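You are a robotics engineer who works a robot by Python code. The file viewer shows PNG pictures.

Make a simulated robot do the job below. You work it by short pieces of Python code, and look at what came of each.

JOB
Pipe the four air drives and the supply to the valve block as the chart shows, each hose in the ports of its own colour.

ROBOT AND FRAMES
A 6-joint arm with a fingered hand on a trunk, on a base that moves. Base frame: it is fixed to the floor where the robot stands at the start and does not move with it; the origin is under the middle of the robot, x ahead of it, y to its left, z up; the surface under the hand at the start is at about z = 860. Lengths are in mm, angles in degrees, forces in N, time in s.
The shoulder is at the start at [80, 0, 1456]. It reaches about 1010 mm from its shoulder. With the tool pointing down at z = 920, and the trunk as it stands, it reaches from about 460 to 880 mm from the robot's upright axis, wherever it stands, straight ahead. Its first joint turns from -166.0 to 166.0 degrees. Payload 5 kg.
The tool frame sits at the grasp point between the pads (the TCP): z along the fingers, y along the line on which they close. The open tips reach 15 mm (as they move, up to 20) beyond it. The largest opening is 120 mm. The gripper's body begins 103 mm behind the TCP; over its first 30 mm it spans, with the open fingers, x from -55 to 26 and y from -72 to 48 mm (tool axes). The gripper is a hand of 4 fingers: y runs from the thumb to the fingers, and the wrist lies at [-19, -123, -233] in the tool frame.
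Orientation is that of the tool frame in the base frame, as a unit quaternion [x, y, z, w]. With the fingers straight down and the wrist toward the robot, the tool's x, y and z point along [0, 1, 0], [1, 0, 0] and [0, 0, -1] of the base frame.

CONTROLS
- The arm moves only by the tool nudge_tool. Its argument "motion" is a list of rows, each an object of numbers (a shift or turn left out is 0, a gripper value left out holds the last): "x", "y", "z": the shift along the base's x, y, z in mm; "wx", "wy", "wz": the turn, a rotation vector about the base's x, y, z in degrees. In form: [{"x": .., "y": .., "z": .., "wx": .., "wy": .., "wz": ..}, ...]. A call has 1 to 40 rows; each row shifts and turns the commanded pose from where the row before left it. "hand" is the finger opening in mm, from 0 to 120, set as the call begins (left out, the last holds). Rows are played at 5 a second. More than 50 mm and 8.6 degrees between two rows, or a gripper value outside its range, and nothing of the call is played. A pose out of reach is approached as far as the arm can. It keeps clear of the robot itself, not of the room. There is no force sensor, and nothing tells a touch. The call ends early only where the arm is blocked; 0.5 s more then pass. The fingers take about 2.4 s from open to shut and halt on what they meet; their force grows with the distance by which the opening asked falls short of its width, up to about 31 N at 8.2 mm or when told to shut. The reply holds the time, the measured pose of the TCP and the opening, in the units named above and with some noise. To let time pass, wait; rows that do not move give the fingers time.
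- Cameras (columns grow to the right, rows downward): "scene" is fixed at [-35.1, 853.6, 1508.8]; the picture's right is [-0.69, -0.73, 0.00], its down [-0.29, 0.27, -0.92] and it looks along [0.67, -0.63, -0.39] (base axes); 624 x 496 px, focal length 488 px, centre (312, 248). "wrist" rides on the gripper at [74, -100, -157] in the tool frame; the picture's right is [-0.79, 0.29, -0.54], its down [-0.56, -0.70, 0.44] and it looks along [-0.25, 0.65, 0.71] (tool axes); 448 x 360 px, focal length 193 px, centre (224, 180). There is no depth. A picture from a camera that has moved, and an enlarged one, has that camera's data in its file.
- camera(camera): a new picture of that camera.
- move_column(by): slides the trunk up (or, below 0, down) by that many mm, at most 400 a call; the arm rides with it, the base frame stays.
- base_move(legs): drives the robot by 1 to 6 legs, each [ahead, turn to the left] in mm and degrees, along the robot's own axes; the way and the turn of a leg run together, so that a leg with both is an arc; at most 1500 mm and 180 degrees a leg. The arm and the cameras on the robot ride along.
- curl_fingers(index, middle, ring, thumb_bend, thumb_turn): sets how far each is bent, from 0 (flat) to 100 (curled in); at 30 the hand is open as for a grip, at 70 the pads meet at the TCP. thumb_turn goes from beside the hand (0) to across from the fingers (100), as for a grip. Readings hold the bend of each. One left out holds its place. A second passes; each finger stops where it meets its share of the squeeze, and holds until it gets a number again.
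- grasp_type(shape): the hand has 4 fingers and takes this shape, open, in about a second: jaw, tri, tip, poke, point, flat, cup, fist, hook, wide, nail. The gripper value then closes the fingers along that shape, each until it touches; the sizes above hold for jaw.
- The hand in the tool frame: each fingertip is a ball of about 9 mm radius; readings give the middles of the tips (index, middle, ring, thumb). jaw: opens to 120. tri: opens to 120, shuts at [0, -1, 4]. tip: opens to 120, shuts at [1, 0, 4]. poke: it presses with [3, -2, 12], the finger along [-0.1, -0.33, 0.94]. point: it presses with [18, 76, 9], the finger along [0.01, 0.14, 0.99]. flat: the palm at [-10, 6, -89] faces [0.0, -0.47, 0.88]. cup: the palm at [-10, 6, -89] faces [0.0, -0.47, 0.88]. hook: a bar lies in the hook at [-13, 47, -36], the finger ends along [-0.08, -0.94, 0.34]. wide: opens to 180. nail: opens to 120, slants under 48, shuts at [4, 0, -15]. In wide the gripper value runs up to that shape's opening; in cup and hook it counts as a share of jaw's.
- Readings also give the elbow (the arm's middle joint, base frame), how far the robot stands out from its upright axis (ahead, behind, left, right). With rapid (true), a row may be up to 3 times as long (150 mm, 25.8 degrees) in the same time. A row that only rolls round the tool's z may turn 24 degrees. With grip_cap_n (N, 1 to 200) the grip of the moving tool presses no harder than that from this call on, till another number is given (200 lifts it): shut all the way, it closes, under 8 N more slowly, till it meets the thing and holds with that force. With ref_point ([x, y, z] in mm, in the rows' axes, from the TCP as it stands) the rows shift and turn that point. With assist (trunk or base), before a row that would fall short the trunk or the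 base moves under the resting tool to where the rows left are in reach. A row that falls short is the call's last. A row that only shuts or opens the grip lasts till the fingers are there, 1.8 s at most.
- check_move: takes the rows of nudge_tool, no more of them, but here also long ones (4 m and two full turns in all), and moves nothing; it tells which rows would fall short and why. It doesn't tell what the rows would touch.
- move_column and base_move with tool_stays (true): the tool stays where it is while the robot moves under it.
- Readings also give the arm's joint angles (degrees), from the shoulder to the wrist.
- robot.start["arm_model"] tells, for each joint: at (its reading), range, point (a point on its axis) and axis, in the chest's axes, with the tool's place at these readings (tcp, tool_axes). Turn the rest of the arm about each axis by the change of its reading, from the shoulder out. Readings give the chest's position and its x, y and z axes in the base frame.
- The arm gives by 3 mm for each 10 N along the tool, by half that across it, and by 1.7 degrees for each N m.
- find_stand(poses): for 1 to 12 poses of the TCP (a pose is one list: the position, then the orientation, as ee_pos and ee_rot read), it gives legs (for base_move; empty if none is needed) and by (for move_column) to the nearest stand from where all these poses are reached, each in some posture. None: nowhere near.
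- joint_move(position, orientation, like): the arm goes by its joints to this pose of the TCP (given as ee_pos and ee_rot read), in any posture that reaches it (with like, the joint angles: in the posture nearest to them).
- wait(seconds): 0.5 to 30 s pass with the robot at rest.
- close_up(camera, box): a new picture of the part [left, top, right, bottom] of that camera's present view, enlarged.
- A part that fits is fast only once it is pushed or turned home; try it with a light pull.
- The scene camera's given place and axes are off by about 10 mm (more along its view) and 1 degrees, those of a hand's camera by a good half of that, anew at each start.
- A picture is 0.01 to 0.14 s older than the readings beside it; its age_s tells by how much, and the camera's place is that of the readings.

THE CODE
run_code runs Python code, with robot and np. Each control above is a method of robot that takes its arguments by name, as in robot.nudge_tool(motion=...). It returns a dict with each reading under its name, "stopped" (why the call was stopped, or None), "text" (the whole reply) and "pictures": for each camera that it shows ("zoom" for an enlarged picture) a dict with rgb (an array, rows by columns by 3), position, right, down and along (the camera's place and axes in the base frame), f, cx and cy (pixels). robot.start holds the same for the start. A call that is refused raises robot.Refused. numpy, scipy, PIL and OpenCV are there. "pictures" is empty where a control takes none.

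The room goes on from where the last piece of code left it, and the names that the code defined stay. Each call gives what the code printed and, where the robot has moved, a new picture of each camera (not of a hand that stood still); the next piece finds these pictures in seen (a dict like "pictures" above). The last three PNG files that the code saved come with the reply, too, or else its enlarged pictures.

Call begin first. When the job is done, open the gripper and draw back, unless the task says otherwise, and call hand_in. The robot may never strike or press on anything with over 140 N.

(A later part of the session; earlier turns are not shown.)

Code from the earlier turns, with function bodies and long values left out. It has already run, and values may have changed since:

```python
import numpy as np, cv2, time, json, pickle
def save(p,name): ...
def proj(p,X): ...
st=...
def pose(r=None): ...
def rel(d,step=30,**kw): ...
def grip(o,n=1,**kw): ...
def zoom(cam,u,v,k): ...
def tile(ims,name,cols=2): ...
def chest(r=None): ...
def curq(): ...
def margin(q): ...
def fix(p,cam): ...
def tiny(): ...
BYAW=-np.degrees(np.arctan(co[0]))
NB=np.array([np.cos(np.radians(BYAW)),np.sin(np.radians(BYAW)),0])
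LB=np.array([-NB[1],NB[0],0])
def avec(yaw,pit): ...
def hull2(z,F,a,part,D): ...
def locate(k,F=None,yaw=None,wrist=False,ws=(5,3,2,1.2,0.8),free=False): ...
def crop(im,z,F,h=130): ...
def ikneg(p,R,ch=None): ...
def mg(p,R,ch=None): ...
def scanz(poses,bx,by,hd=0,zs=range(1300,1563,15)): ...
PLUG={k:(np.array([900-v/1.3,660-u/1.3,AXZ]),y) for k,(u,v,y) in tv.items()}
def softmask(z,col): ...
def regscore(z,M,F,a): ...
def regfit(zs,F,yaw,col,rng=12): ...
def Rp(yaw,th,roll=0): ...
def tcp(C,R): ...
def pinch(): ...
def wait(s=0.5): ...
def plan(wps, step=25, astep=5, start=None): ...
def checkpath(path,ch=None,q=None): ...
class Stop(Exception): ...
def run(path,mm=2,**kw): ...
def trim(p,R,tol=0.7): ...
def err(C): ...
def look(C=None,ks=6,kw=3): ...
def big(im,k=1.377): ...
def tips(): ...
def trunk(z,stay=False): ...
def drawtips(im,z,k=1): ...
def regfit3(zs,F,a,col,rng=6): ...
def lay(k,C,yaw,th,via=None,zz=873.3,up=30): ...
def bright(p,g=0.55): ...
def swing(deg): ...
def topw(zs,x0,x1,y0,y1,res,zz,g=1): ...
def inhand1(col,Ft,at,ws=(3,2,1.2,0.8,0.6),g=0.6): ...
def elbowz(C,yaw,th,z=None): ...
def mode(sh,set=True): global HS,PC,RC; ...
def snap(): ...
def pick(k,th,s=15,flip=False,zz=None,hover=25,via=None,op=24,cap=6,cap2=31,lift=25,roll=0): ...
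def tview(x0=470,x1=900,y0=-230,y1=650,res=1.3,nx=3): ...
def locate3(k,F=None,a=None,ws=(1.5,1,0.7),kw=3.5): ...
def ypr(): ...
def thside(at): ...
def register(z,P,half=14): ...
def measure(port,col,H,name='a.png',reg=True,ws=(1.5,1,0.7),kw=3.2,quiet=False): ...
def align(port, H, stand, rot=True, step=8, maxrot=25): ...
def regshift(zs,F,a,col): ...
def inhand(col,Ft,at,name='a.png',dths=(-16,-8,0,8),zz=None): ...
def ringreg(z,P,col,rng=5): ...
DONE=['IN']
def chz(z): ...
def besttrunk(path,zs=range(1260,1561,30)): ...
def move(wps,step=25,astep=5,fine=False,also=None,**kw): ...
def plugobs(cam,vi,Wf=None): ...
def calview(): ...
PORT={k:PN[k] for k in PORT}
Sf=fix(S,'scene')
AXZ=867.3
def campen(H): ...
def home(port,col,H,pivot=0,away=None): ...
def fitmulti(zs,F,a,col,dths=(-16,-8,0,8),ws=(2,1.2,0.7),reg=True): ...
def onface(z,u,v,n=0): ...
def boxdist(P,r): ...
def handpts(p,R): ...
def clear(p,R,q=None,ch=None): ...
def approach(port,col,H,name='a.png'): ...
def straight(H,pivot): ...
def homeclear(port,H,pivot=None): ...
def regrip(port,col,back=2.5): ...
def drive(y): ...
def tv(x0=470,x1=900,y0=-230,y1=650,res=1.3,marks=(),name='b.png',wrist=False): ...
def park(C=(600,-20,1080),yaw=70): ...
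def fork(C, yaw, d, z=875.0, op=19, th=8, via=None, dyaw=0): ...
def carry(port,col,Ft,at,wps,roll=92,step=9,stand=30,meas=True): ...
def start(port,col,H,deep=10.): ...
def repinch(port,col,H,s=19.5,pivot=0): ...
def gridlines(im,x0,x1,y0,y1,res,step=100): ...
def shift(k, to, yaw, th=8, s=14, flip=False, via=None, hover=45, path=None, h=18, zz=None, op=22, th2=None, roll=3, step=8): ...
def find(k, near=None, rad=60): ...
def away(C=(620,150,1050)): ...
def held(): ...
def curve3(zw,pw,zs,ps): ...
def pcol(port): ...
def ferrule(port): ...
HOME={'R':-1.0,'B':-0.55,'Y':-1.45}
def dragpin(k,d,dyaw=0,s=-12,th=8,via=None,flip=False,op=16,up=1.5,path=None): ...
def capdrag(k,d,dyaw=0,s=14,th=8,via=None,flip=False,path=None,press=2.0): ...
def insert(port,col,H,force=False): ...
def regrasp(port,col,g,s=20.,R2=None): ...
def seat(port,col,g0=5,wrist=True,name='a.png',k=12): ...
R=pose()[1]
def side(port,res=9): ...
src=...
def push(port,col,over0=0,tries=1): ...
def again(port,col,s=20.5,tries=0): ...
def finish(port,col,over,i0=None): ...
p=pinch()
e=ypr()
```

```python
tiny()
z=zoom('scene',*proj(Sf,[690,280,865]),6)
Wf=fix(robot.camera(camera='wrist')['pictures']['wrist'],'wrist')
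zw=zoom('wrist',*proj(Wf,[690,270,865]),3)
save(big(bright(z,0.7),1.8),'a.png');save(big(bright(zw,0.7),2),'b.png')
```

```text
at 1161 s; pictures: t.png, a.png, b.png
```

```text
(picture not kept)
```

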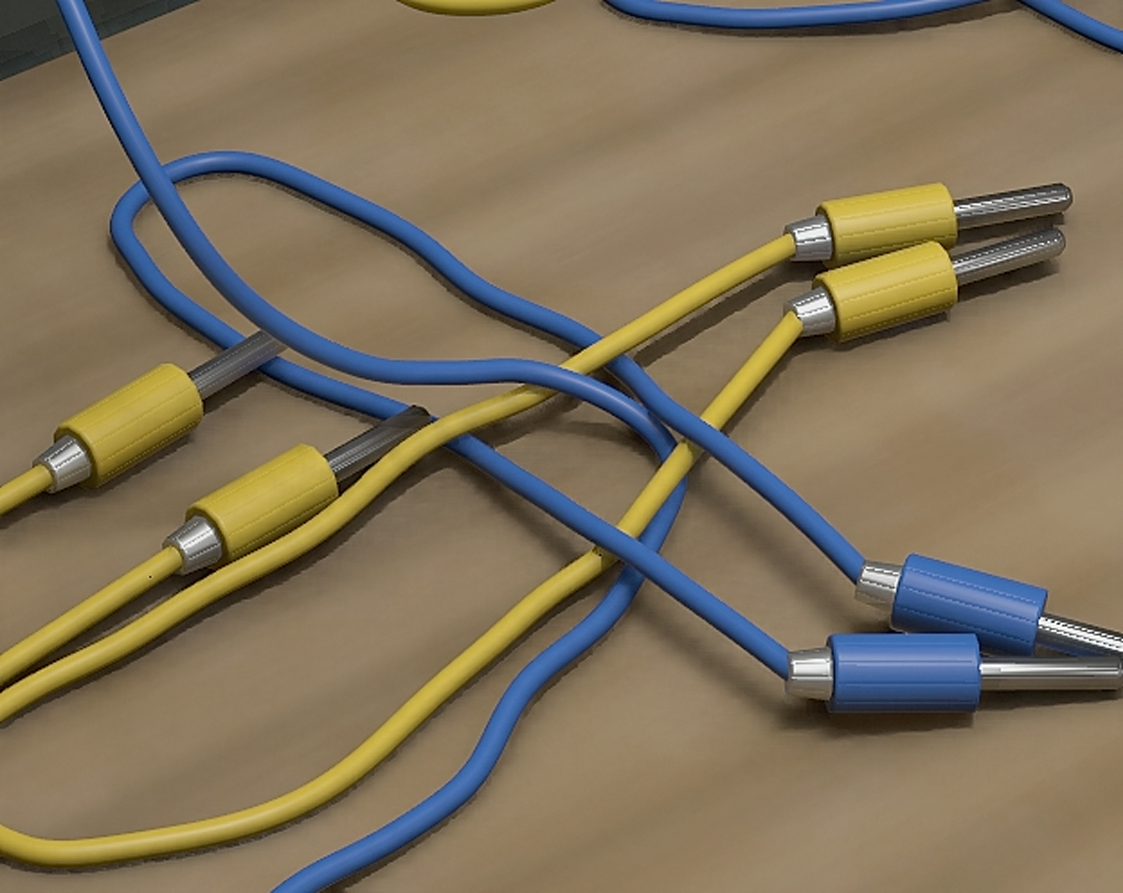

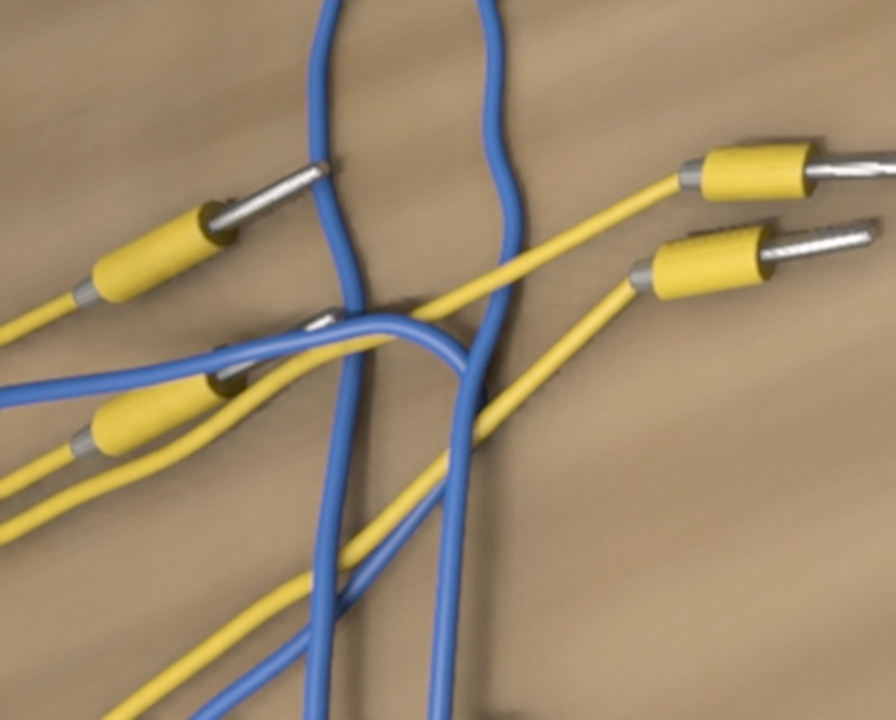

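```python
tiny()
src='''
def mg2(p,R,ch):
    q=ikneg(p,R,ch)
    if q is None: return -99
    return min(margin(q),(121-q[0])*1.5 if q[1]<45 else 99)
def chy(y,z): c,Rc=chest();return np.array([c[0]+(y-c[1])*Rc[0,0]/Rc[1,0],y,z]),Rc
def stand(wps,ys=range(-600,501,50),zs=range(1260,1561,50),cap=16,show=False):
    ps=[(tcp(w[0],Rp(*w[1:])),Rp(*w[1:])) for w in wps];c=chest()[0];out=[]
    for y in list(ys)+[c[1]]:
        b=max((min(mg2(p,R,chy(y,z)) for p,R in ps),z) for z in zs);out.append((min(b[0],cap)-abs(y-c[1])/150,y,b[1],b[0]))
    if show: print([(int(o[1]),o[2],int(o[3])) for o in out if o[3]>0])
    o=max(out);return round(o[1]),o[2],round(o[3],1)
def gpose(k,th,s=17,flip=False,up=0,dyaw=0,d=(0,0)):
    F,y=PLUG[k];C=F-s*avec(y,0)+[d[0],d[1],0];C[2]=870+up;return (C,y+dyaw-(180 if flip else 0),th,0)
'''
open('libD.py','a').write(src);exec(src)
_,_,i1=locate('B2a',F=[578,268,AXZ],yaw=222,rng=4);_,_,i2=locate('B2b',F=[583,248,AXZ],yaw=198,rng=4)
tile(i1+i2,'a.png')
mode('nail',False);print(stand([gpose('B2b',30),gpose('B2b',30,up=60)],show=True))
print(stand([(PORT['V2A']-NB*20,BYAW,25,92),(PORT['V2A']-NB*90,BYAW,25,92)],show=True))
mode('tip',False);print(stand([gpose('B2a',8,flip=True,up=40),gpose('B2a',8,flip=True,dyaw=-55,d=(-10,85))],show=True))
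mode('nail',False)
```

```text
B2a [577.8 269.4 867.3] [-128.1   -0.5] {'n': [60], 'N': [69], 'med': [0.13], 'reg': 0.94}
B2b [580.  250.1 867.3] [-137.     0.2] {'n': [37], 'N': [38], 'med': [0.15], 'reg': 0.93}
[]
(0, 1260, -22.3)
[(-350, 1310, 27), (-300, 1360, 33), (-250, 1360, 35), (-200, 1410, 42), (-150, 1410, 43), (-100, 1460, 39), (-50, 1460, 40), (0, 1460, 37), (50, 1460, 33), (100, 1460, 27), (150, 1410, 20), (200, 1410, 13), (250, 1360, 7), (300, 1310, 9), (170, 1410, 17)]
(170, 1410, np.float64(17.5))
[(-50, 1410, 3), (0, 1460, 6), (50, 1510, 12), (100, 1560, 19), (150, 1560, 17), (200, 1560, 18), (250, 1560, 19), (300, 1560, 22), (350, 1560, 25), (400, 1460, 15), (450, 1360, 5), (170, 1560, 17)]
(170, 1560, 17.9)
at 1161 s; pictures: t.png, a.png
```

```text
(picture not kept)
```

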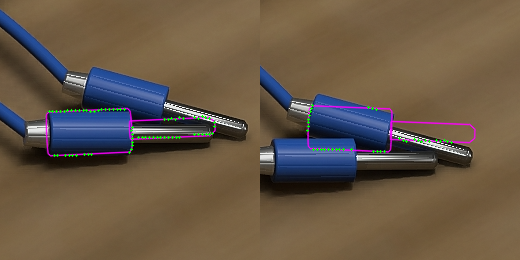

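```python
tiny()
PLUG['B2a']=(np.array([577.3,269.8,AXZ]),229.)
mode('nail',False);print(stand([(np.array([598,256,870.]),203,30,0)],show=True),stand([(np.array([598,256,870.]),203,15,0)],show=True))
move([([620,120,1020],52,25,5)]);drive(280)
capdrag('B2a',(-12,85),dyaw=-50,flip=True,via=[([590,270,960],49,8,0)])
park((560,180,1040),40)
tv(470,900,60,650,2.0)
```

```text
[(-100, 1260, 1)]
[(-200, 1310, 17), (-150, 1360, 17), (-100, 1410, 21), (-50, 1410, 14), (0, 1410, 9), (50, 1460, 17), (100, 1460, 13), (150, 1460, 12), (250, 1410, 0), (300, 1410, 3), (170, 1460, 12)]
(-100, 1260, 1.5) (50, 1460, 17.1)
base [84.8, 279.5, 1560.8] 88.6 None
drag err [-1.1 -1.4  3.9] open 7.1 idx [2.6, 13.0, 4.8] thumb [-0.2, -13.2, 3.0]
at 1189 s; pictures: scene, wrist, t.png, b.png
```

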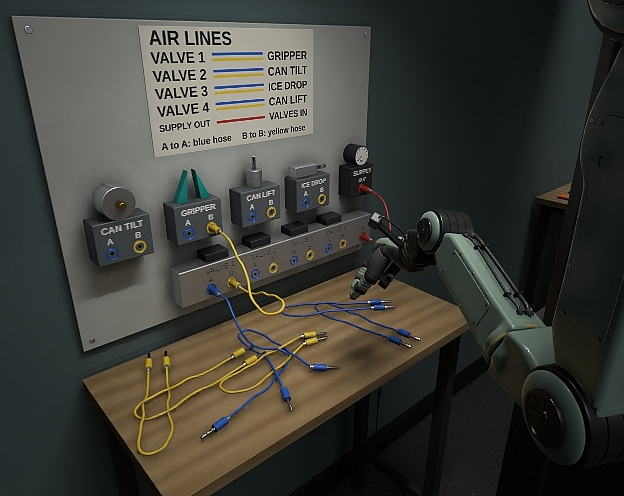

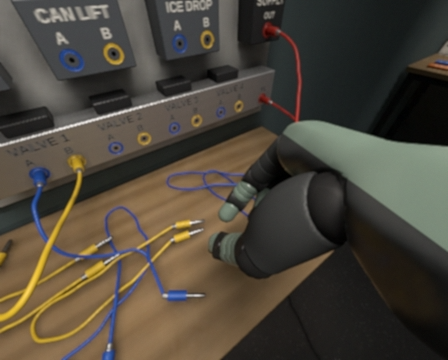

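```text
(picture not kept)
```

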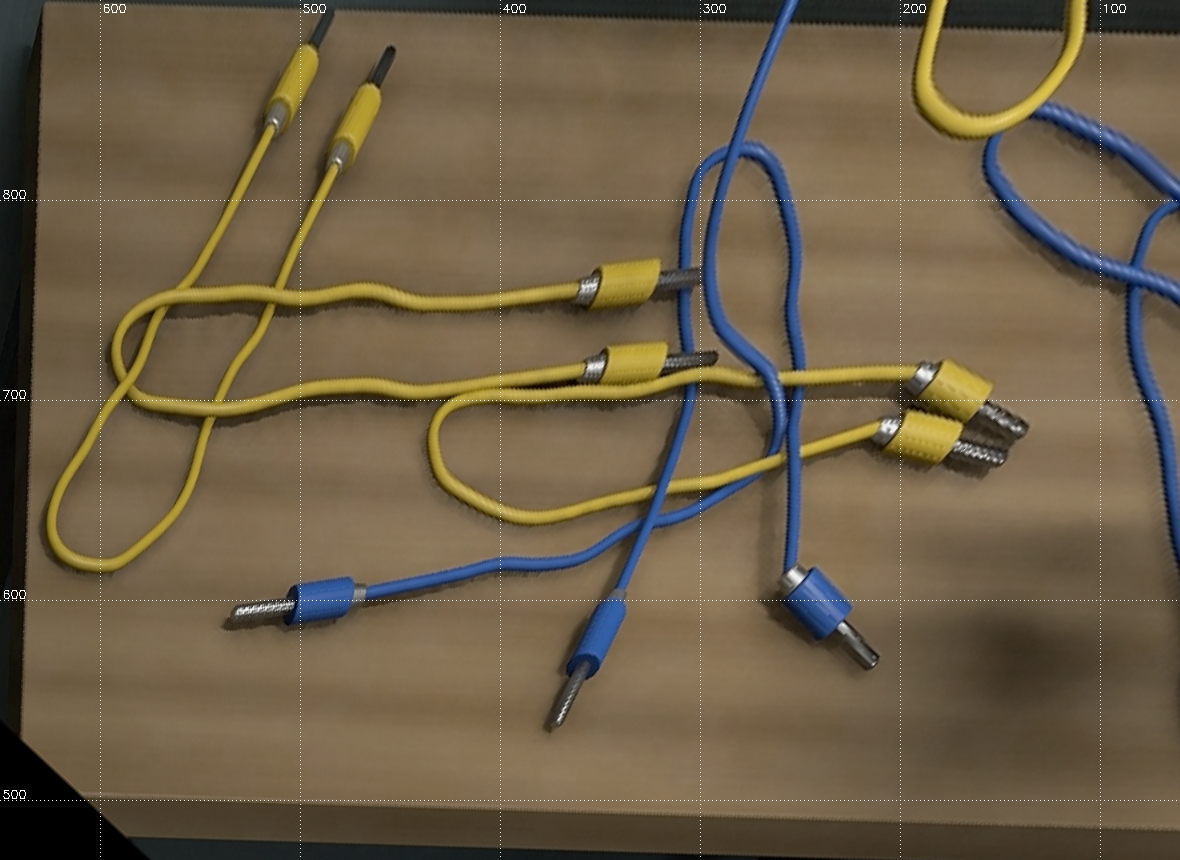

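```python
tiny()
_,_,i2=locate('B2b',F=[586,233,AXZ],yaw=222,rng=4,wrist=True);tile(i2,'a.png')
F,y=PLUG['B2b'];PLUG['B2b']=(F,y%360)
s=stand([gpose('B2b',8,flip=True),gpose('B2b',8,flip=True,up=50),(np.array([530,175,890.]),90,8,3),(np.array([590,135,875.]),185,8,3)],show=True);print(s)
```

```text
B2b [585.2 236.7 867.9] [-126.    -1.3] {'n': [24, 103], 'N': [27, 103], 'med': [0.24, 0.06], 'reg': 0.75}
[(-400, 1260, 16), (-350, 1360, 22), (-300, 1460, 29), (-250, 1510, 33), (-200, 1510, 31), (-150, 1560, 35), (-100, 1560, 32), (-50, 1560, 29), (0, 1560, 27), (50, 1560, 25), (100, 1560, 24), (150, 1510, 14), (200, 1510, 10), (250, 1460, 0)]
(100, 1560, np.float64(24.4))
at 1189 s; pictures: t.png, a.png
```

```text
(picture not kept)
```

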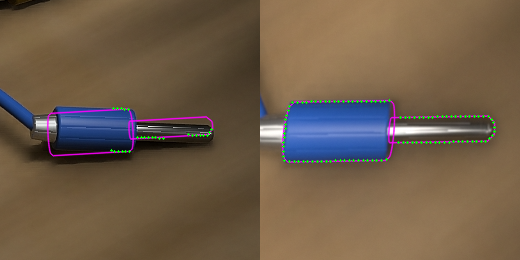

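```python
tiny()
PLUG['B2b']=(np.array([585.2,236.2,AXZ]),231.)
move([([580,200,1000],50,15,0)]);drive(100)
shift('B2b',(595,128),368,flip=True,via=[([594,247,950],51,8,3)],path=[(560,205,240),(535,165,275),(550,132,320)],h=14)
park((560,60,1040),90)
tv(470,900,-50,550,2.0)
```

```text
base [81.4, 92.3, 1559.7] 88.6 None
pick err [-0.5 -1.1  2. ] open 10.2 idx [2.3, 13.0, 4.7] thumb [0.2, -15.9, 3.8]
open 10.3 idx [2.3, 13.0, 4.7] thumb [0.0, -14.5, 2.8]
open 0.0 idx [2.8, 6.8, 5.0] thumb [-0.4, -5.8, 2.3]
Traceback (most recent call last):
  File "code130", line 4, in <module>
    shift('B2b',(595,128),368,flip=True,via=[([594,247,950],51,8,3)],path=[(560,205,240),(535,165,275),(550,132,320)],h=14)
    ~~~~~^^^^^^^^^^^^^^^^^^^^^^^^^^^^^^^^^^^^^^^^^^^^^^^^^^^^^^^^^^^^^^^^^^^^^^^^^^^^^^^^^^^^^^^^^^^^^^^^^^^^^^^^^^^^^^^^^^
Stop: pinch lost on the way
at 1213 s; pictures: scene, wrist, t.png
```

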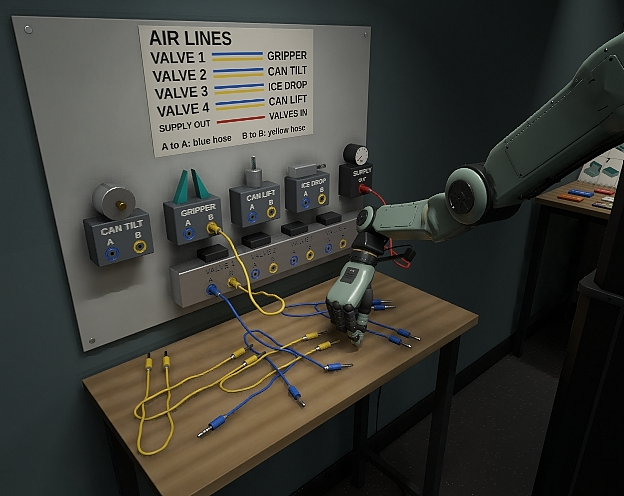

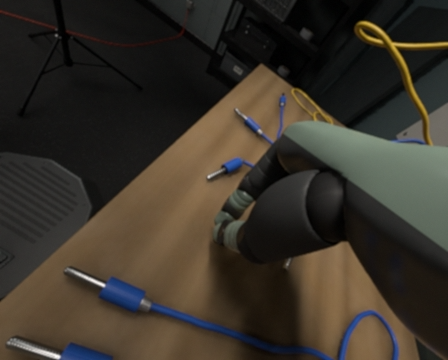

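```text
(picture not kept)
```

```python
tiny()
grip(22,1);rel([0,0,60],step=15);wait()
park((560,60,1040),90)
tv(470,900,-50,550,2.0)
```

```text
trunk 1560 margin 4.6
Traceback (most recent call last):
  File "code131", line 3, in <module>
    park((560,60,1040),90)
    ~~~~^^^^^^^^^^^^^^^^^^
Stop: t: 1219.8
ee_pos: [561.8, 60.9, 1040.5]
ee_rot: [0.681, 0.669, 0.218, -0.2]
opening: 21.8
shape: tip
bend: [62.0, 93.0, 95.0, 62.0, 100.0]
fingertips: [[0.7, 19.5, 4.5], [-12.3, -3.6, -54.6], [-32.8, -8.0, -65.6], [-0.5, -20.7, 2.9]]
joint angles: [125.0, 8.5, 0.0, 97.4, 46.2, -86.8, -17.9]
elbow: [165.0, 116.1, 1162.3]
out of reach, approached as far as the arm can: row 17 (row 17: the arm would meet the robot's body; short by 3.0 mm and 3.0 degrees)
joints allow a turn about the tool's z of: [90.0, 0.0]
trunk travel left (down, up): [-839.0, 1.0]
robot x, y, heading: [79.0, 96.6, 88.6]
stands out: [296.0, 296.0, 338.0, 534.0]
chest position: [79.5, 95.5, 1559.4]
chest axes: [[0.0243, 0.9997, -0.0001], [-0.9997, 0.0243, -0.0005], [-0.0005, 0.0001, 1.0]]
at 1220 s; pictures: scene, wrist, t.png
```

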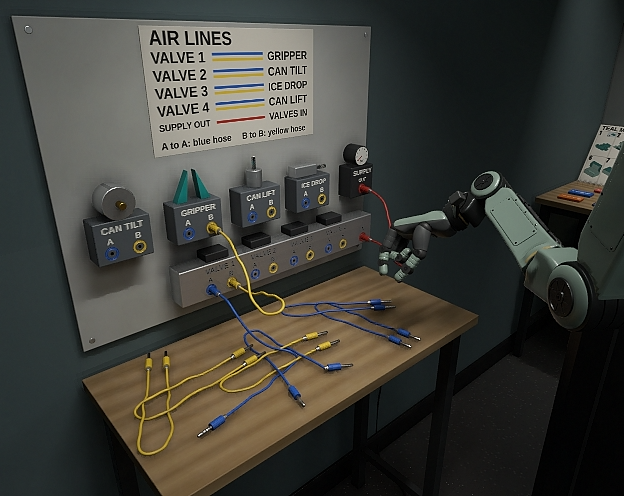

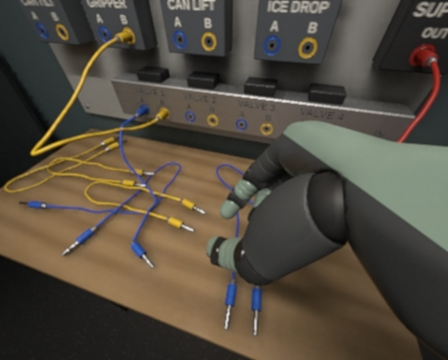

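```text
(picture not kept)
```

```python
tiny()
st.e=None
tv(470,900,-50,550,2.0)
```

```text
at 1220 s; pictures: t.png, b.png
```

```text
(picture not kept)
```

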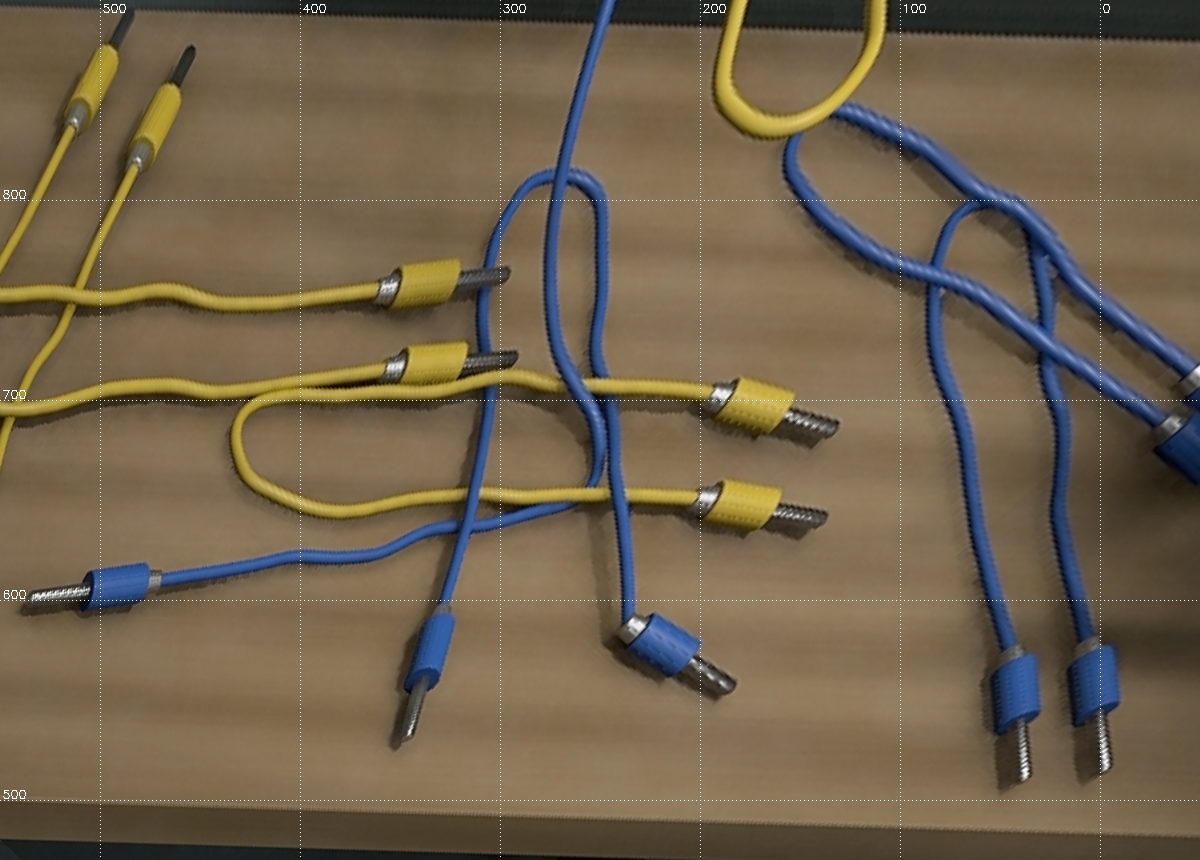

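```python
tiny()
src='''
def nshift(k,to,yaw,th=10,s=15,flip=False,via=None,hover=45,path=None,h=16,zz=None,op=24,th2=None,step=8,down=872.):
    mode('nail')
    Ft,at=pick(k,th,s=s,flip=flip,via=via,hover=hover,op=op,lift=h,zz=zz)
    if not held(): grip(24,1);rel([0,0,20]);raise Stop('pinch lost')
    z=pinch()[2];o=-180 if flip else 0;th2=th if th2 is None else th2
    wps=[([q[0],q[1],z+(q[3] if len(q)>3 else 0)],q[2]+o,th,0) for q in (path or [])]+[([to[0],to[1],z],yaw+o,th2,0)]
    move(wps,step=step,astep=4);tips()
    if not held(): raise Stop('pinch lost on the way')
    rel([0,0,down-pinch()[2]],step=4);wait()
    grip(26,3);rel([0,0,30],step=8);wait()
    PLUG[k]=(np.array([to[0],to[1],AXZ])+s*avec(yaw,0),yaw)
def park(C=(600,-20,1080),yaw=70,th=30):
    p=pinch();e=ypr()
    try: move([([p[0],p[1],max(p[2],980)],e[0],e[1],e[2]),(C,yaw,th,0)],step=35,astep=7)
    except Stop as x:
        if "robot's body" not in str(x): raise
        st.e=None;print('park short')
def loc(k,F=None,yaw=None,rng=4,wrist=True):
    if F is not None: F=[F[0],F[1],AXZ]
    _,_,ims=locate(k,F=F,yaw=yaw,rng=rng,wrist=wrist);F,y=PLUG[k];PLUG[k]=(F,(y+45)%360-45);return ims
'''
open('libD.py','a').write(src);exec(src)
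mode('nail')
move([([600,180,1000],60,15,0)])
tile(loc('B2b',(570,206),240),'a.png')
print(stand([gpose('B2b',10,flip=True),gpose('B2b',10,flip=True,up=50),(np.array([530,175,890.]),90,10,0),(np.array([600,125,875.]),185,10,0)],show=True))
```

```text
B2b [566.2 210.9 867.9] [-115.4   -5.2] {'n': [74, 96], 'N': [74, 96], 'med': [0.04, 0.05], 'reg': 0.79}
[(-450, 1310, 28), (-400, 1360, 28), (-350, 1410, 30), (-300, 1460, 31), (-250, 1460, 32), (-200, 1510, 29), (-150, 1510, 31), (-100, 1510, 27), (-50, 1510, 24), (0, 1510, 22), (50, 1510, 21), (100, 1510, 22), (150, 1460, 11), (200, 1410, 3), (94, 1510, 22)]
(94, 1510, 22.7)
at 1226 s; pictures: scene, wrist, t.png, a.png
```

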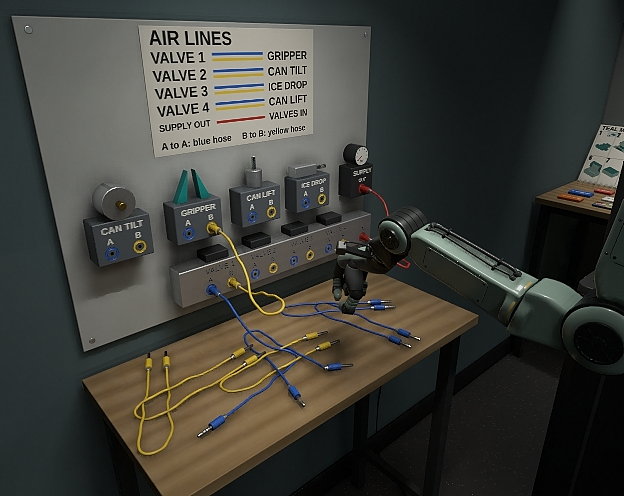

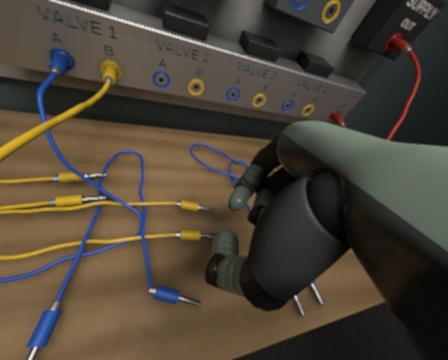

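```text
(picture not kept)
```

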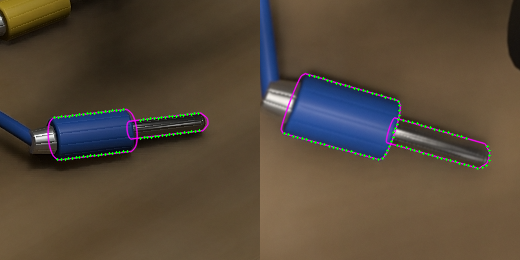

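```python
tiny()
nshift('B2b',(600,132),368,flip=True,via=[([573,224,950],65,10,0)],path=[(545,185,250),(530,150,285),(555,128,330)],h=14)
park((600,100,1030),90,20)
tv(470,900,-50,550,2.0)
```

```text
pick err [ 1.6  1.1 -0.4] open 10.1 idx [5.2, 12.9, -15.5] thumb [3.2, -15.4, -16.9]
open 7.8 idx [4.5, 12.1, -15.0] thumb [3.2, -14.2, -16.3]
trunk 1500 margin 16.2
open 7.6 idx [4.5, 12.1, -15.0] thumb [3.2, -14.2, -16.3]
trunk 1530 margin 4.7
at 1258 s; pictures: scene, wrist, t.png, b.png
```

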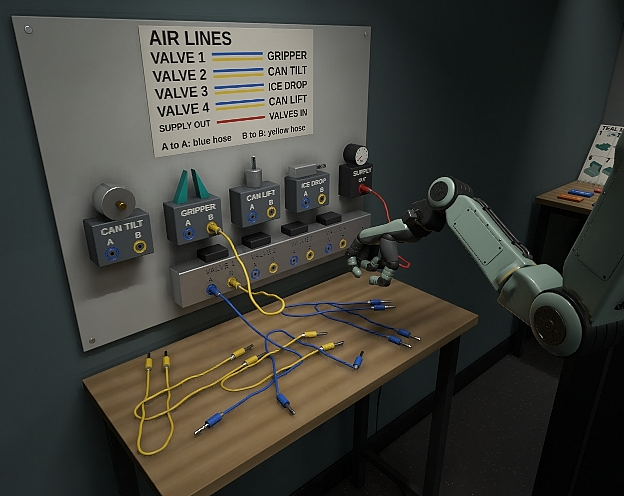

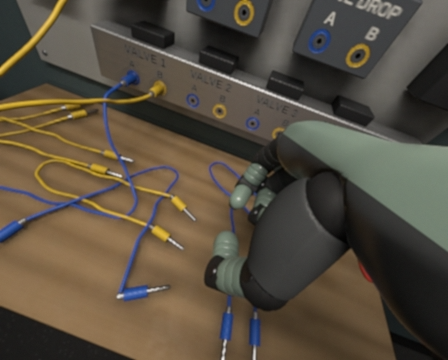

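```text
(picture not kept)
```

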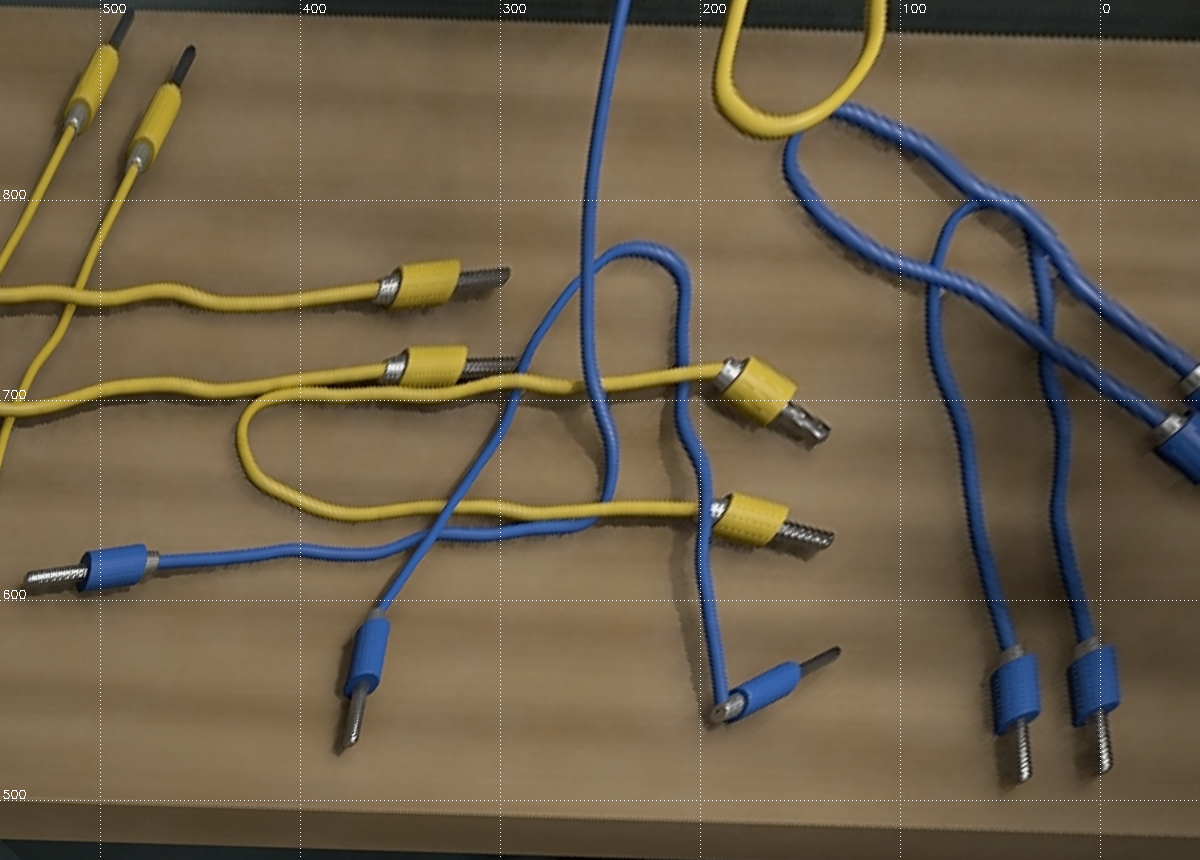

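```python
tiny()
tile(loc('B2b',(565,150),-58),'a.png');F,y=PLUG['B2b'];PLUG['B2b']=(F,y-360 if y>270 else y)
for th in (30,22,15): print(th,stand([gpose('B2b',th),gpose('B2b',th,up=50)],show=True,ys=range(200,651,50)))
```

```text
B2b [557.4 161.6 867.5] [-62.7  -0.3] {'n': [69, 110], 'N': [69, 110], 'med': [0.06, 0.08], 'reg': 0.81}
[(250, 1510, 2), (300, 1510, 5), (350, 1510, 9), (400, 1510, 14), (450, 1510, 18), (500, 1460, 11), (550, 1310, 5)]
30 (450, 1510, 18.8)
[(200, 1560, 0), (250, 1560, 5), (300, 1560, 9), (350, 1560, 12), (400, 1560, 13), (450, 1510, 15), (500, 1460, 9), (550, 1360, 3), (650, 1360, 18)]
22 (450, 1510, 15.7)
[(200, 1560, 3), (250, 1560, 5), (300, 1560, 8), (350, 1560, 12), (400, 1510, 8), (450, 1510, 13), (500, 1460, 7), (550, 1360, 1), (600, 1410, 16), (650, 1360, 16)]
15 (600, 1410, 16.1)
at 1258 s; pictures: t.png, a.png
```

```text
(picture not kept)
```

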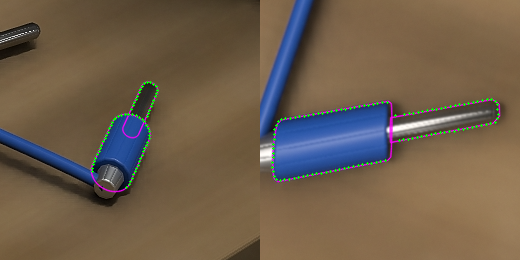

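```python
tiny()
src='''
def swing(k,y1,s=12,flip=False,th=8,J=None,via=None,d=(0,0),test=False):
    F,y=PLUG[k];J=F-37*avec(y,0) if J is None else J;r=37-s;C=F-s*avec(y,0);n=int(abs(y1-y)/20)+1;P=[]
    for t in np.linspace(0,1,n+1)[1:]:
        yy=y+(y1-y)*t;q=J+r*avec(yy,0)-C;P.append((q[0]+d[0]*t,q[1]+d[1]*t,yy-y))
    if test:
        mode('tip',False);o=180 if flip else 0;r=stand([(C+[0,0,50],y-o,th,0),(C,y-o,th,0)]+[(C+[q[0],q[1],0],y+q[2]-o,th,0) for q in P],show=test==2);mode(st.r['shape'],False);return r
    capdrag(k,P[-1][:2],P[-1][2],s=s,th=th,flip=flip,path=P[:-1],via=via)
'''
open('libD.py','a').write(src);exec(src)
F,y=PLUG['B2b'];PLUG['B2b']=(F,y%360)
s=swing('B2b',145,flip=True,test=2);print(s)
move([([570,175,990],100,15,0)]);drive(s[0])
swing('B2b',145,flip=True,via=[([552,172,950],117,8,0)])
park((560,130,1000),20,20)
tv(470,900,-50,550,2.0)
```

```text
[(-100, 1510, 1), (-50, 1560, 6), (0, 1560, 6), (50, 1560, 5), (100, 1560, 5), (150, 1560, 6), (200, 1560, 4), (94, 1560, 5)]
(150, 1560, 6.7)
base [81.4, 148.8, 1526.3] 88.5 None
drag err [ 1.  -1.2  1.5] open 6.6 idx [1.9, 12.3, 5.3] thumb [-0.4, -13.5, 2.7]
trunk 1560 margin 5.1
Traceback (most recent call last):
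  File "code136", line 16, in <module>
    park((560,130,1000),20,20)
    ~~~~^^^^^^^^^^^^^^^^^^^^^^
Stop: path not ok {'m': -9.3, 'j': 8.0, 'cz': 76, 'cx': 196, 'q': array([  75. ,   15.9,   84.9,  -36. , -124.3,  129.9])}
at 1289 s; pictures: scene, wrist, t.png
```

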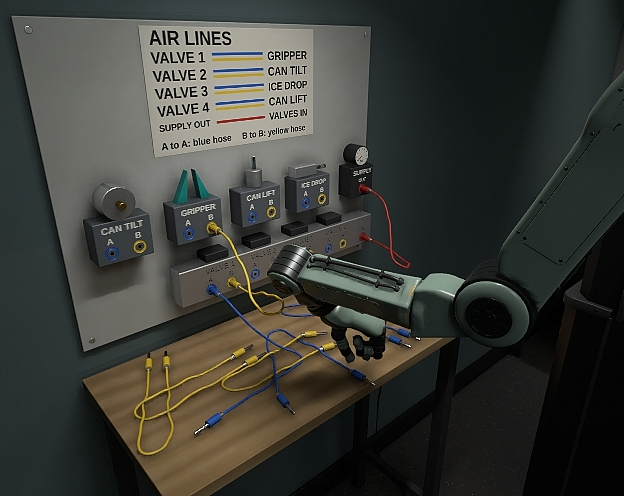

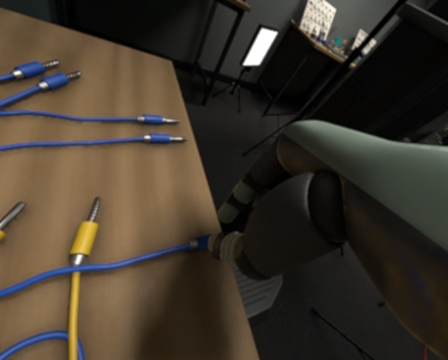

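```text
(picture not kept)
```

```python
tiny()
p=pinch();print(p,ypr())
move([(p+[0,0,20],0,25,0),([540,170,990],70,25,0)],step=30,astep=7)
tv(450,900,-50,550,2.0)
```

```text
[522.7 208.1 913.5] [-34.7   8.3  -0.1]
at 1294 s; pictures: scene, wrist, t.png, b.png
```

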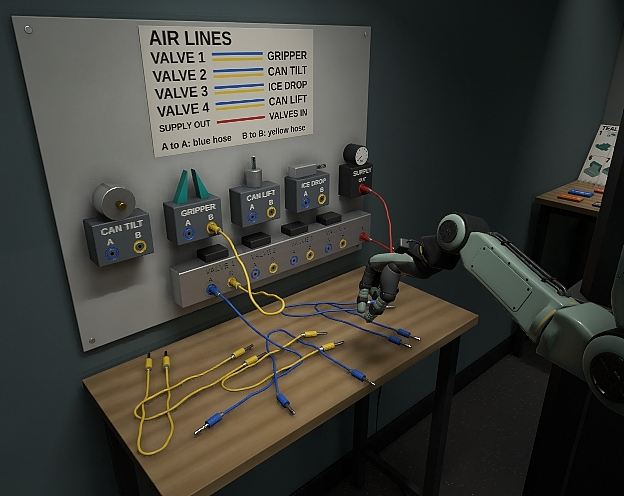

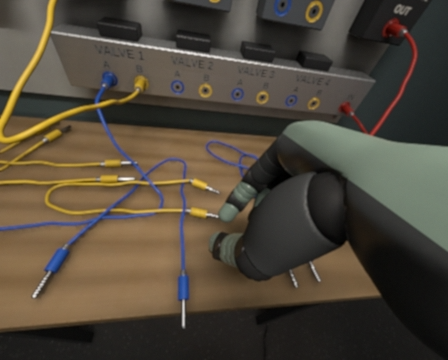

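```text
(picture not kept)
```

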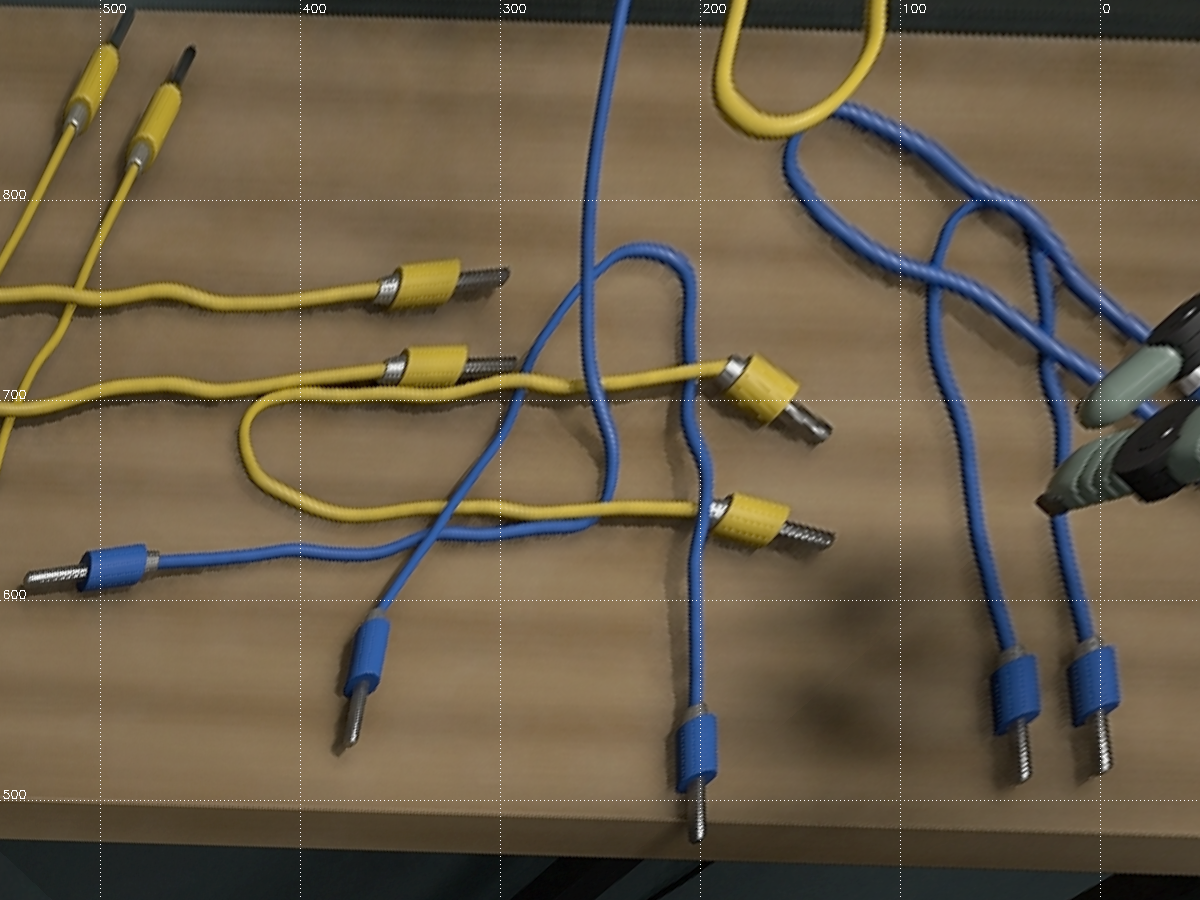

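```python
tiny()
mode('nail')
tile(loc('B2b',(510,202),178),'a.png')
for th in (30,25,20): print(th,stand([gpose('B2b',th),gpose('B2b',th,up=50),(np.array([560,130,930.]),90,th,0),(np.array([660,150,960.]),30,th,60),(PORT['V2A']-NB*20,BYAW,th,92)],show=True))
```

```text
B2b [505.2 206.1 868.1] [-178.8   -0.4] {'n': [81, 105], 'N': [83, 105], 'med': [0.07, 0.11], 'reg': 0.8}
[(-400, 1260, 14), (-350, 1360, 22), (-300, 1410, 23), (-250, 1410, 17), (-200, 1460, 18), (-150, 1460, 13), (-100, 1510, 15), (-50, 1510, 11), (0, 1510, 7), (50, 1510, 4), (100, 1510, 2)]
30 (-100, 1510, 15.8)
[(-400, 1260, 12), (-350, 1310, 13), (-300, 1360, 16), (-250, 1410, 17), (-200, 1460, 19), (-150, 1460, 14), (-100, 1460, 9), (-50, 1510, 12), (0, 1510, 8)]
25 (-200, 1460, 19.1)
[(-350, 1310, 11), (-300, 1360, 13), (-250, 1410, 16), (-200, 1410, 13), (-150, 1460, 15), (-100, 1460, 11), (-50, 1460, 7), (0, 1460, 3), (50, 1460, 0)]
20 (-150, 1460, 15.7)
at 1297 s; pictures: scene, wrist, t.png, a.png
```

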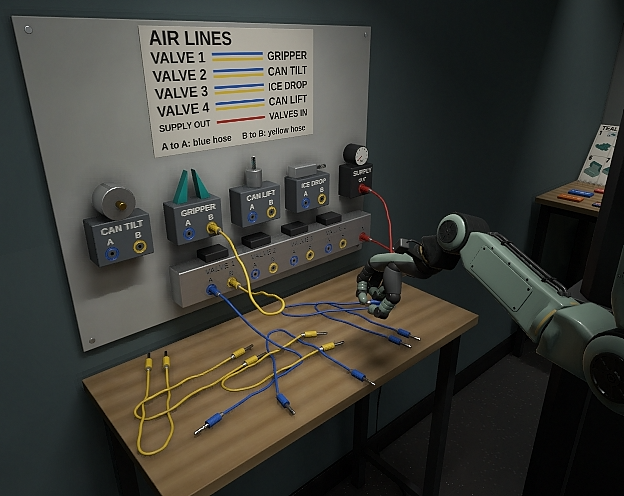

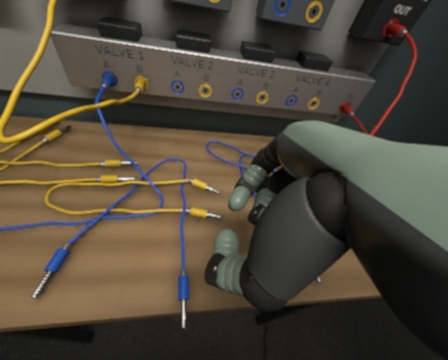

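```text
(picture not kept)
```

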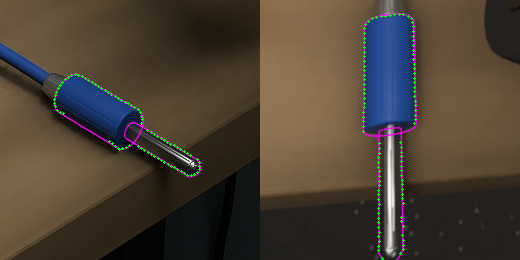

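```python
tiny()
drive(-100)
move([([530,200,960],130,30,0),([524,206,930],181,30,0)])
tile(loc('B2b'),'b.png')
Ft,at=pick('B2b',30,s=17,lift=25)
Ft,at=inhand('B',Ft,at,dths=(-8,0,8))
```

```text
base [74.8, -104.9, 1560.3] 88.5 None
B2b [506.5 205.3 867.4] [179.3   1.2] {'n': [83, 32], 'N': [86, 32], 'med': [0.06, 0.15], 'reg': 0.0}
trunk 1530 margin 21.8
pick err [-0.8 -1.5  2.2] open 7.2 idx [5.4, 11.3, -14.4] thumb [2.8, -16.1, -17.7]
open 4.6 idx [8.0, 11.0, -14.2] thumb [3.1, -14.4, -15.6]
F [505.7 202.7 892.4] dir [-174.     5.6] th/side [24.3 -9.4] grip s -18.1 off [-2.2  0.7  5.2] [64, 49] [66, 52]
at 1321 s; pictures: scene, wrist, t.png, b.png, a.png
```

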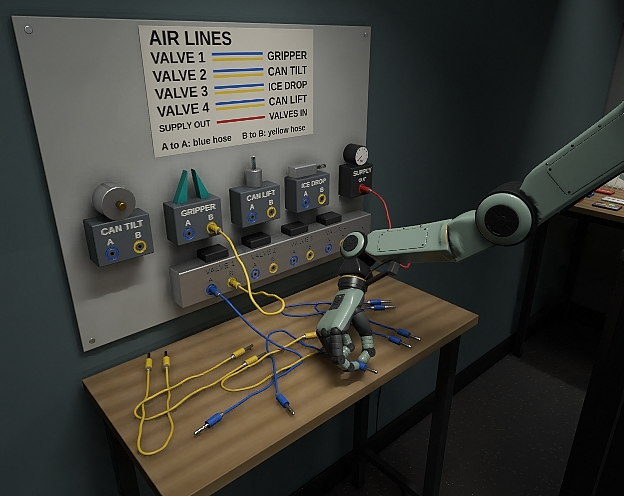

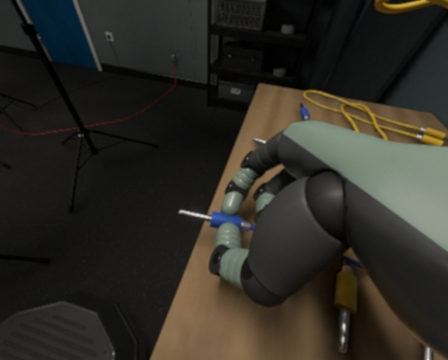

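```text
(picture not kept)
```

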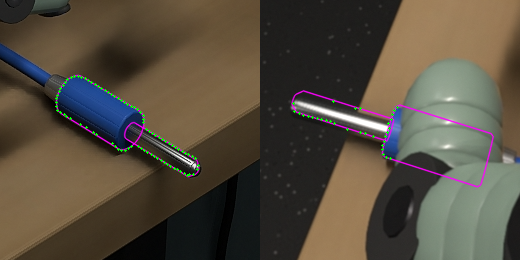

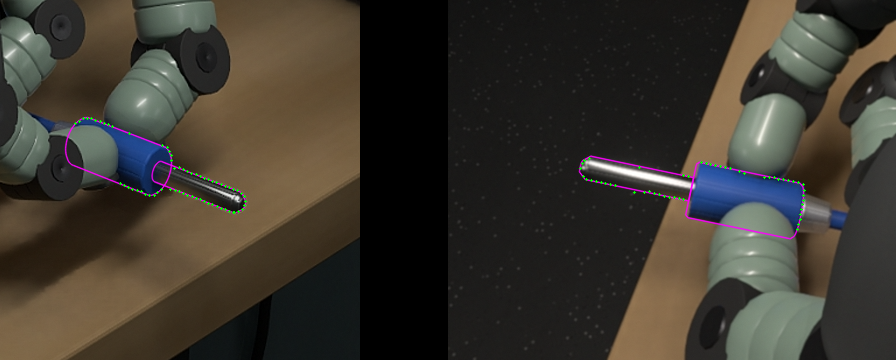

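```python
tiny()
H=carry('V2A','B',Ft,at,[([545,180,960],170,0),([590,140,1010],95,15),([680,150,1030],25,65)],roll=92)
```

```text
open 3.8 idx [6.1, 9.8, -12.9] thumb [4.1, -14.7, -16.1]
V2A tip(n,l,z) [-29.8   3.2  -1.8] dir [-9.5 -2. ] th/side [14.7 -1.1] s -18.8 off [-2.5 -0.1  9.5] d [ 0.7 -0.6 -0.4] hole True True [52, 69] [53, 72]
at 1338 s; pictures: scene, wrist, t.png, a.png
```

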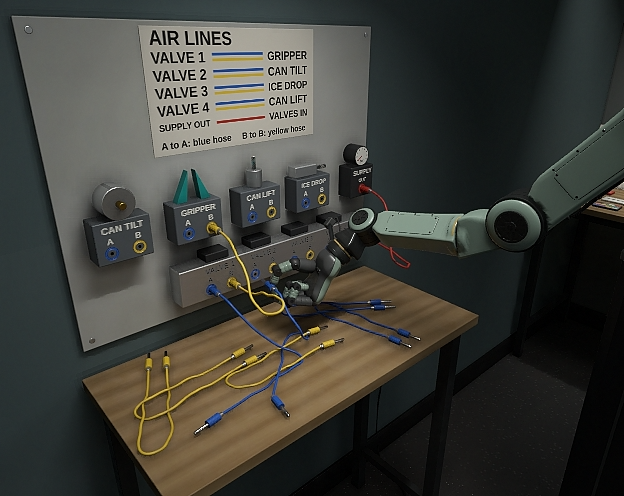

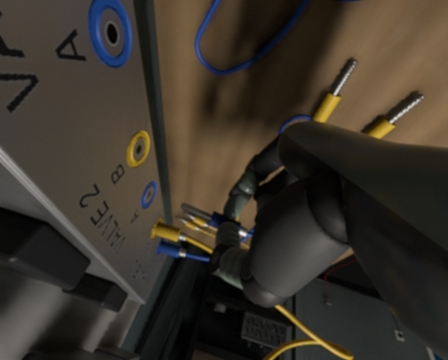

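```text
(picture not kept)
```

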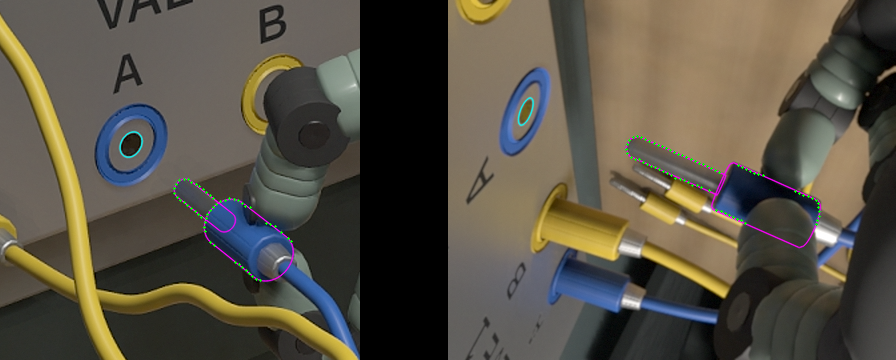

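```python
tiny()
H=approach('V2A','B',H)
p,R=pose()
for g in (19,14,10,0):
    P_,r=handpts(p+NB*(29-H['T'][0]-g),R);d=boxdist(P_,r);print(g,d[-4:].round(),d[:-4].min())
print([ (v,homeclear('V2A',H,v)) for v in (0,4,8,12,16)])
```

```text
Traceback (most recent call last):
  File "code141", line 2, in <module>
    H=approach('V2A','B',H)
Stop: path not ok {'m': -99, 'j': 99, 'cz': 0, 'cx': 0, 'at': array([781.9, 229.7, 987.2])}
at 1338 s; pictures: t.png
```

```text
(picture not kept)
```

```python
tiny()
print(curq(),st.r['chest position'])
s=stand([(pinch(),BYAW,24,92),(PORT['V2A']-NB*20-LB*9,BYAW,14,92),(PORT['V2A']-NB*10,BYAW,26,92),(PORT['V2A']-NB*60+[0,-45,30],BYAW,26,92)],show=True);print(s)
trunk(1460,True);tips();drive(0);tips()
H=measure('V2A','B',H,dths=(-4,0,4),name=None)
H=approach('V2A','B',H)
p,R=pose()
for g in (19,14,10,0):
    P_,r=handpts(p+NB*(29-H['T'][0]-g),R);d=boxdist(P_,r);print(g,d[-4:].round(),d[:-4].min())
print([ (v,homeclear('V2A',H,v)) for v in (0,4,8,12,16)])
```

```text
[ 82.2  32.8  47.8  51.7 -60.5 105.2] [75.0, -104.1, 1530.1]
[(-350, 1260, 20), (-300, 1310, 28), (-250, 1310, 32), (-200, 1360, 37), (-150, 1360, 33), (-100, 1410, 33), (-50, 1410, 32), (0, 1410, 28), (50, 1410, 26), (100, 1360, 19), (150, 1360, 15), (200, 1310, 11), (-104, 1410, 33)]
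(-104, 1410, 33.5)
open 3.8 idx [6.1, 9.8, -12.9] thumb [4.1, -14.7, -16.1]
base [76.9, -1.5, 1463.6] 88.5 None
open 3.8 idx [6.1, 9.8, -12.9] thumb [4.1, -14.7, -16.1]
V2A tip(n,l,z) [-29.7   2.2  -1.1] dir [-9.1 -1.6] th/side [15.4 -1.4] s -18.5 off [-2.4  0.4  8.6] d [-0.  -0.1 -0.2] hole True True [47, 51] [51, 64]
V2A tip(n,l,z) [-2.7 -0.7 -0.2] dir [-0.4  0.3] th/side [15.7  1.2] s -19.1 off [-2.8 -0.2  9.9] d [-0.6 -0.2 -0.5] hole True True [62, 70] [69, 74]
V2A tip(n,l,z) [-2.4 -0.7  1.5] dir [-0.4  0.3] th/side [15.6  1.2] s -20.2 off [-2.8  1.4  9.9] d [-1.1 -0.1 -0.6] hole True True [63, 69] [67, 72]
V2A tip(n,l,z) [-2.2  0.  -0.2] dir [-0.5  0.4] th/side [15.5  1.1] s -18.6 off [-2.4  1.7  8.7] d [-1.2  0.2  0.1] hole True True [63, 70] [67, 75]
clear (0.1, 8.0)
19 [ 3. 26. 53. 62.] 27.022597491386435
14 [ 1. 22. 48. 57.] 22.025608884326896
10 [ 0. 18. 44. 53.] 18.02881995087214
0 [ 0. 10. 35. 43.] 8.043440414723957
[(0, (0.4, 8.5)), (4, (0.7, 8.4)), (8, (4.6, 8.4)), (12, (12.3, 8.4)), (16, (21.7, 8.3))]
at 1348 s; pictures: scene, wrist, t.png, a.png
```

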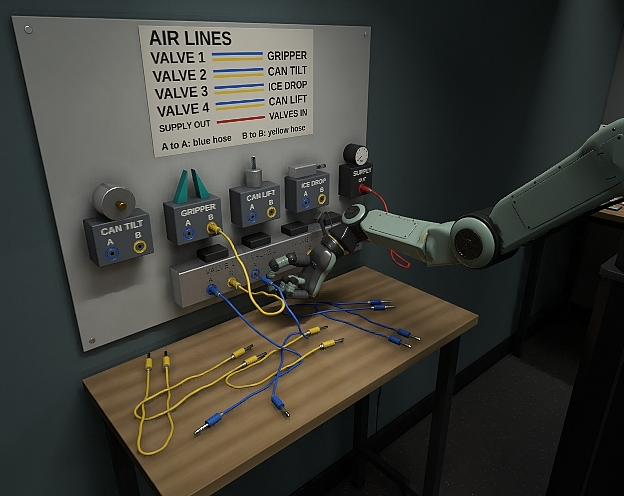

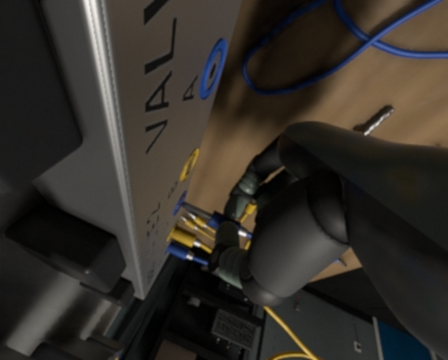

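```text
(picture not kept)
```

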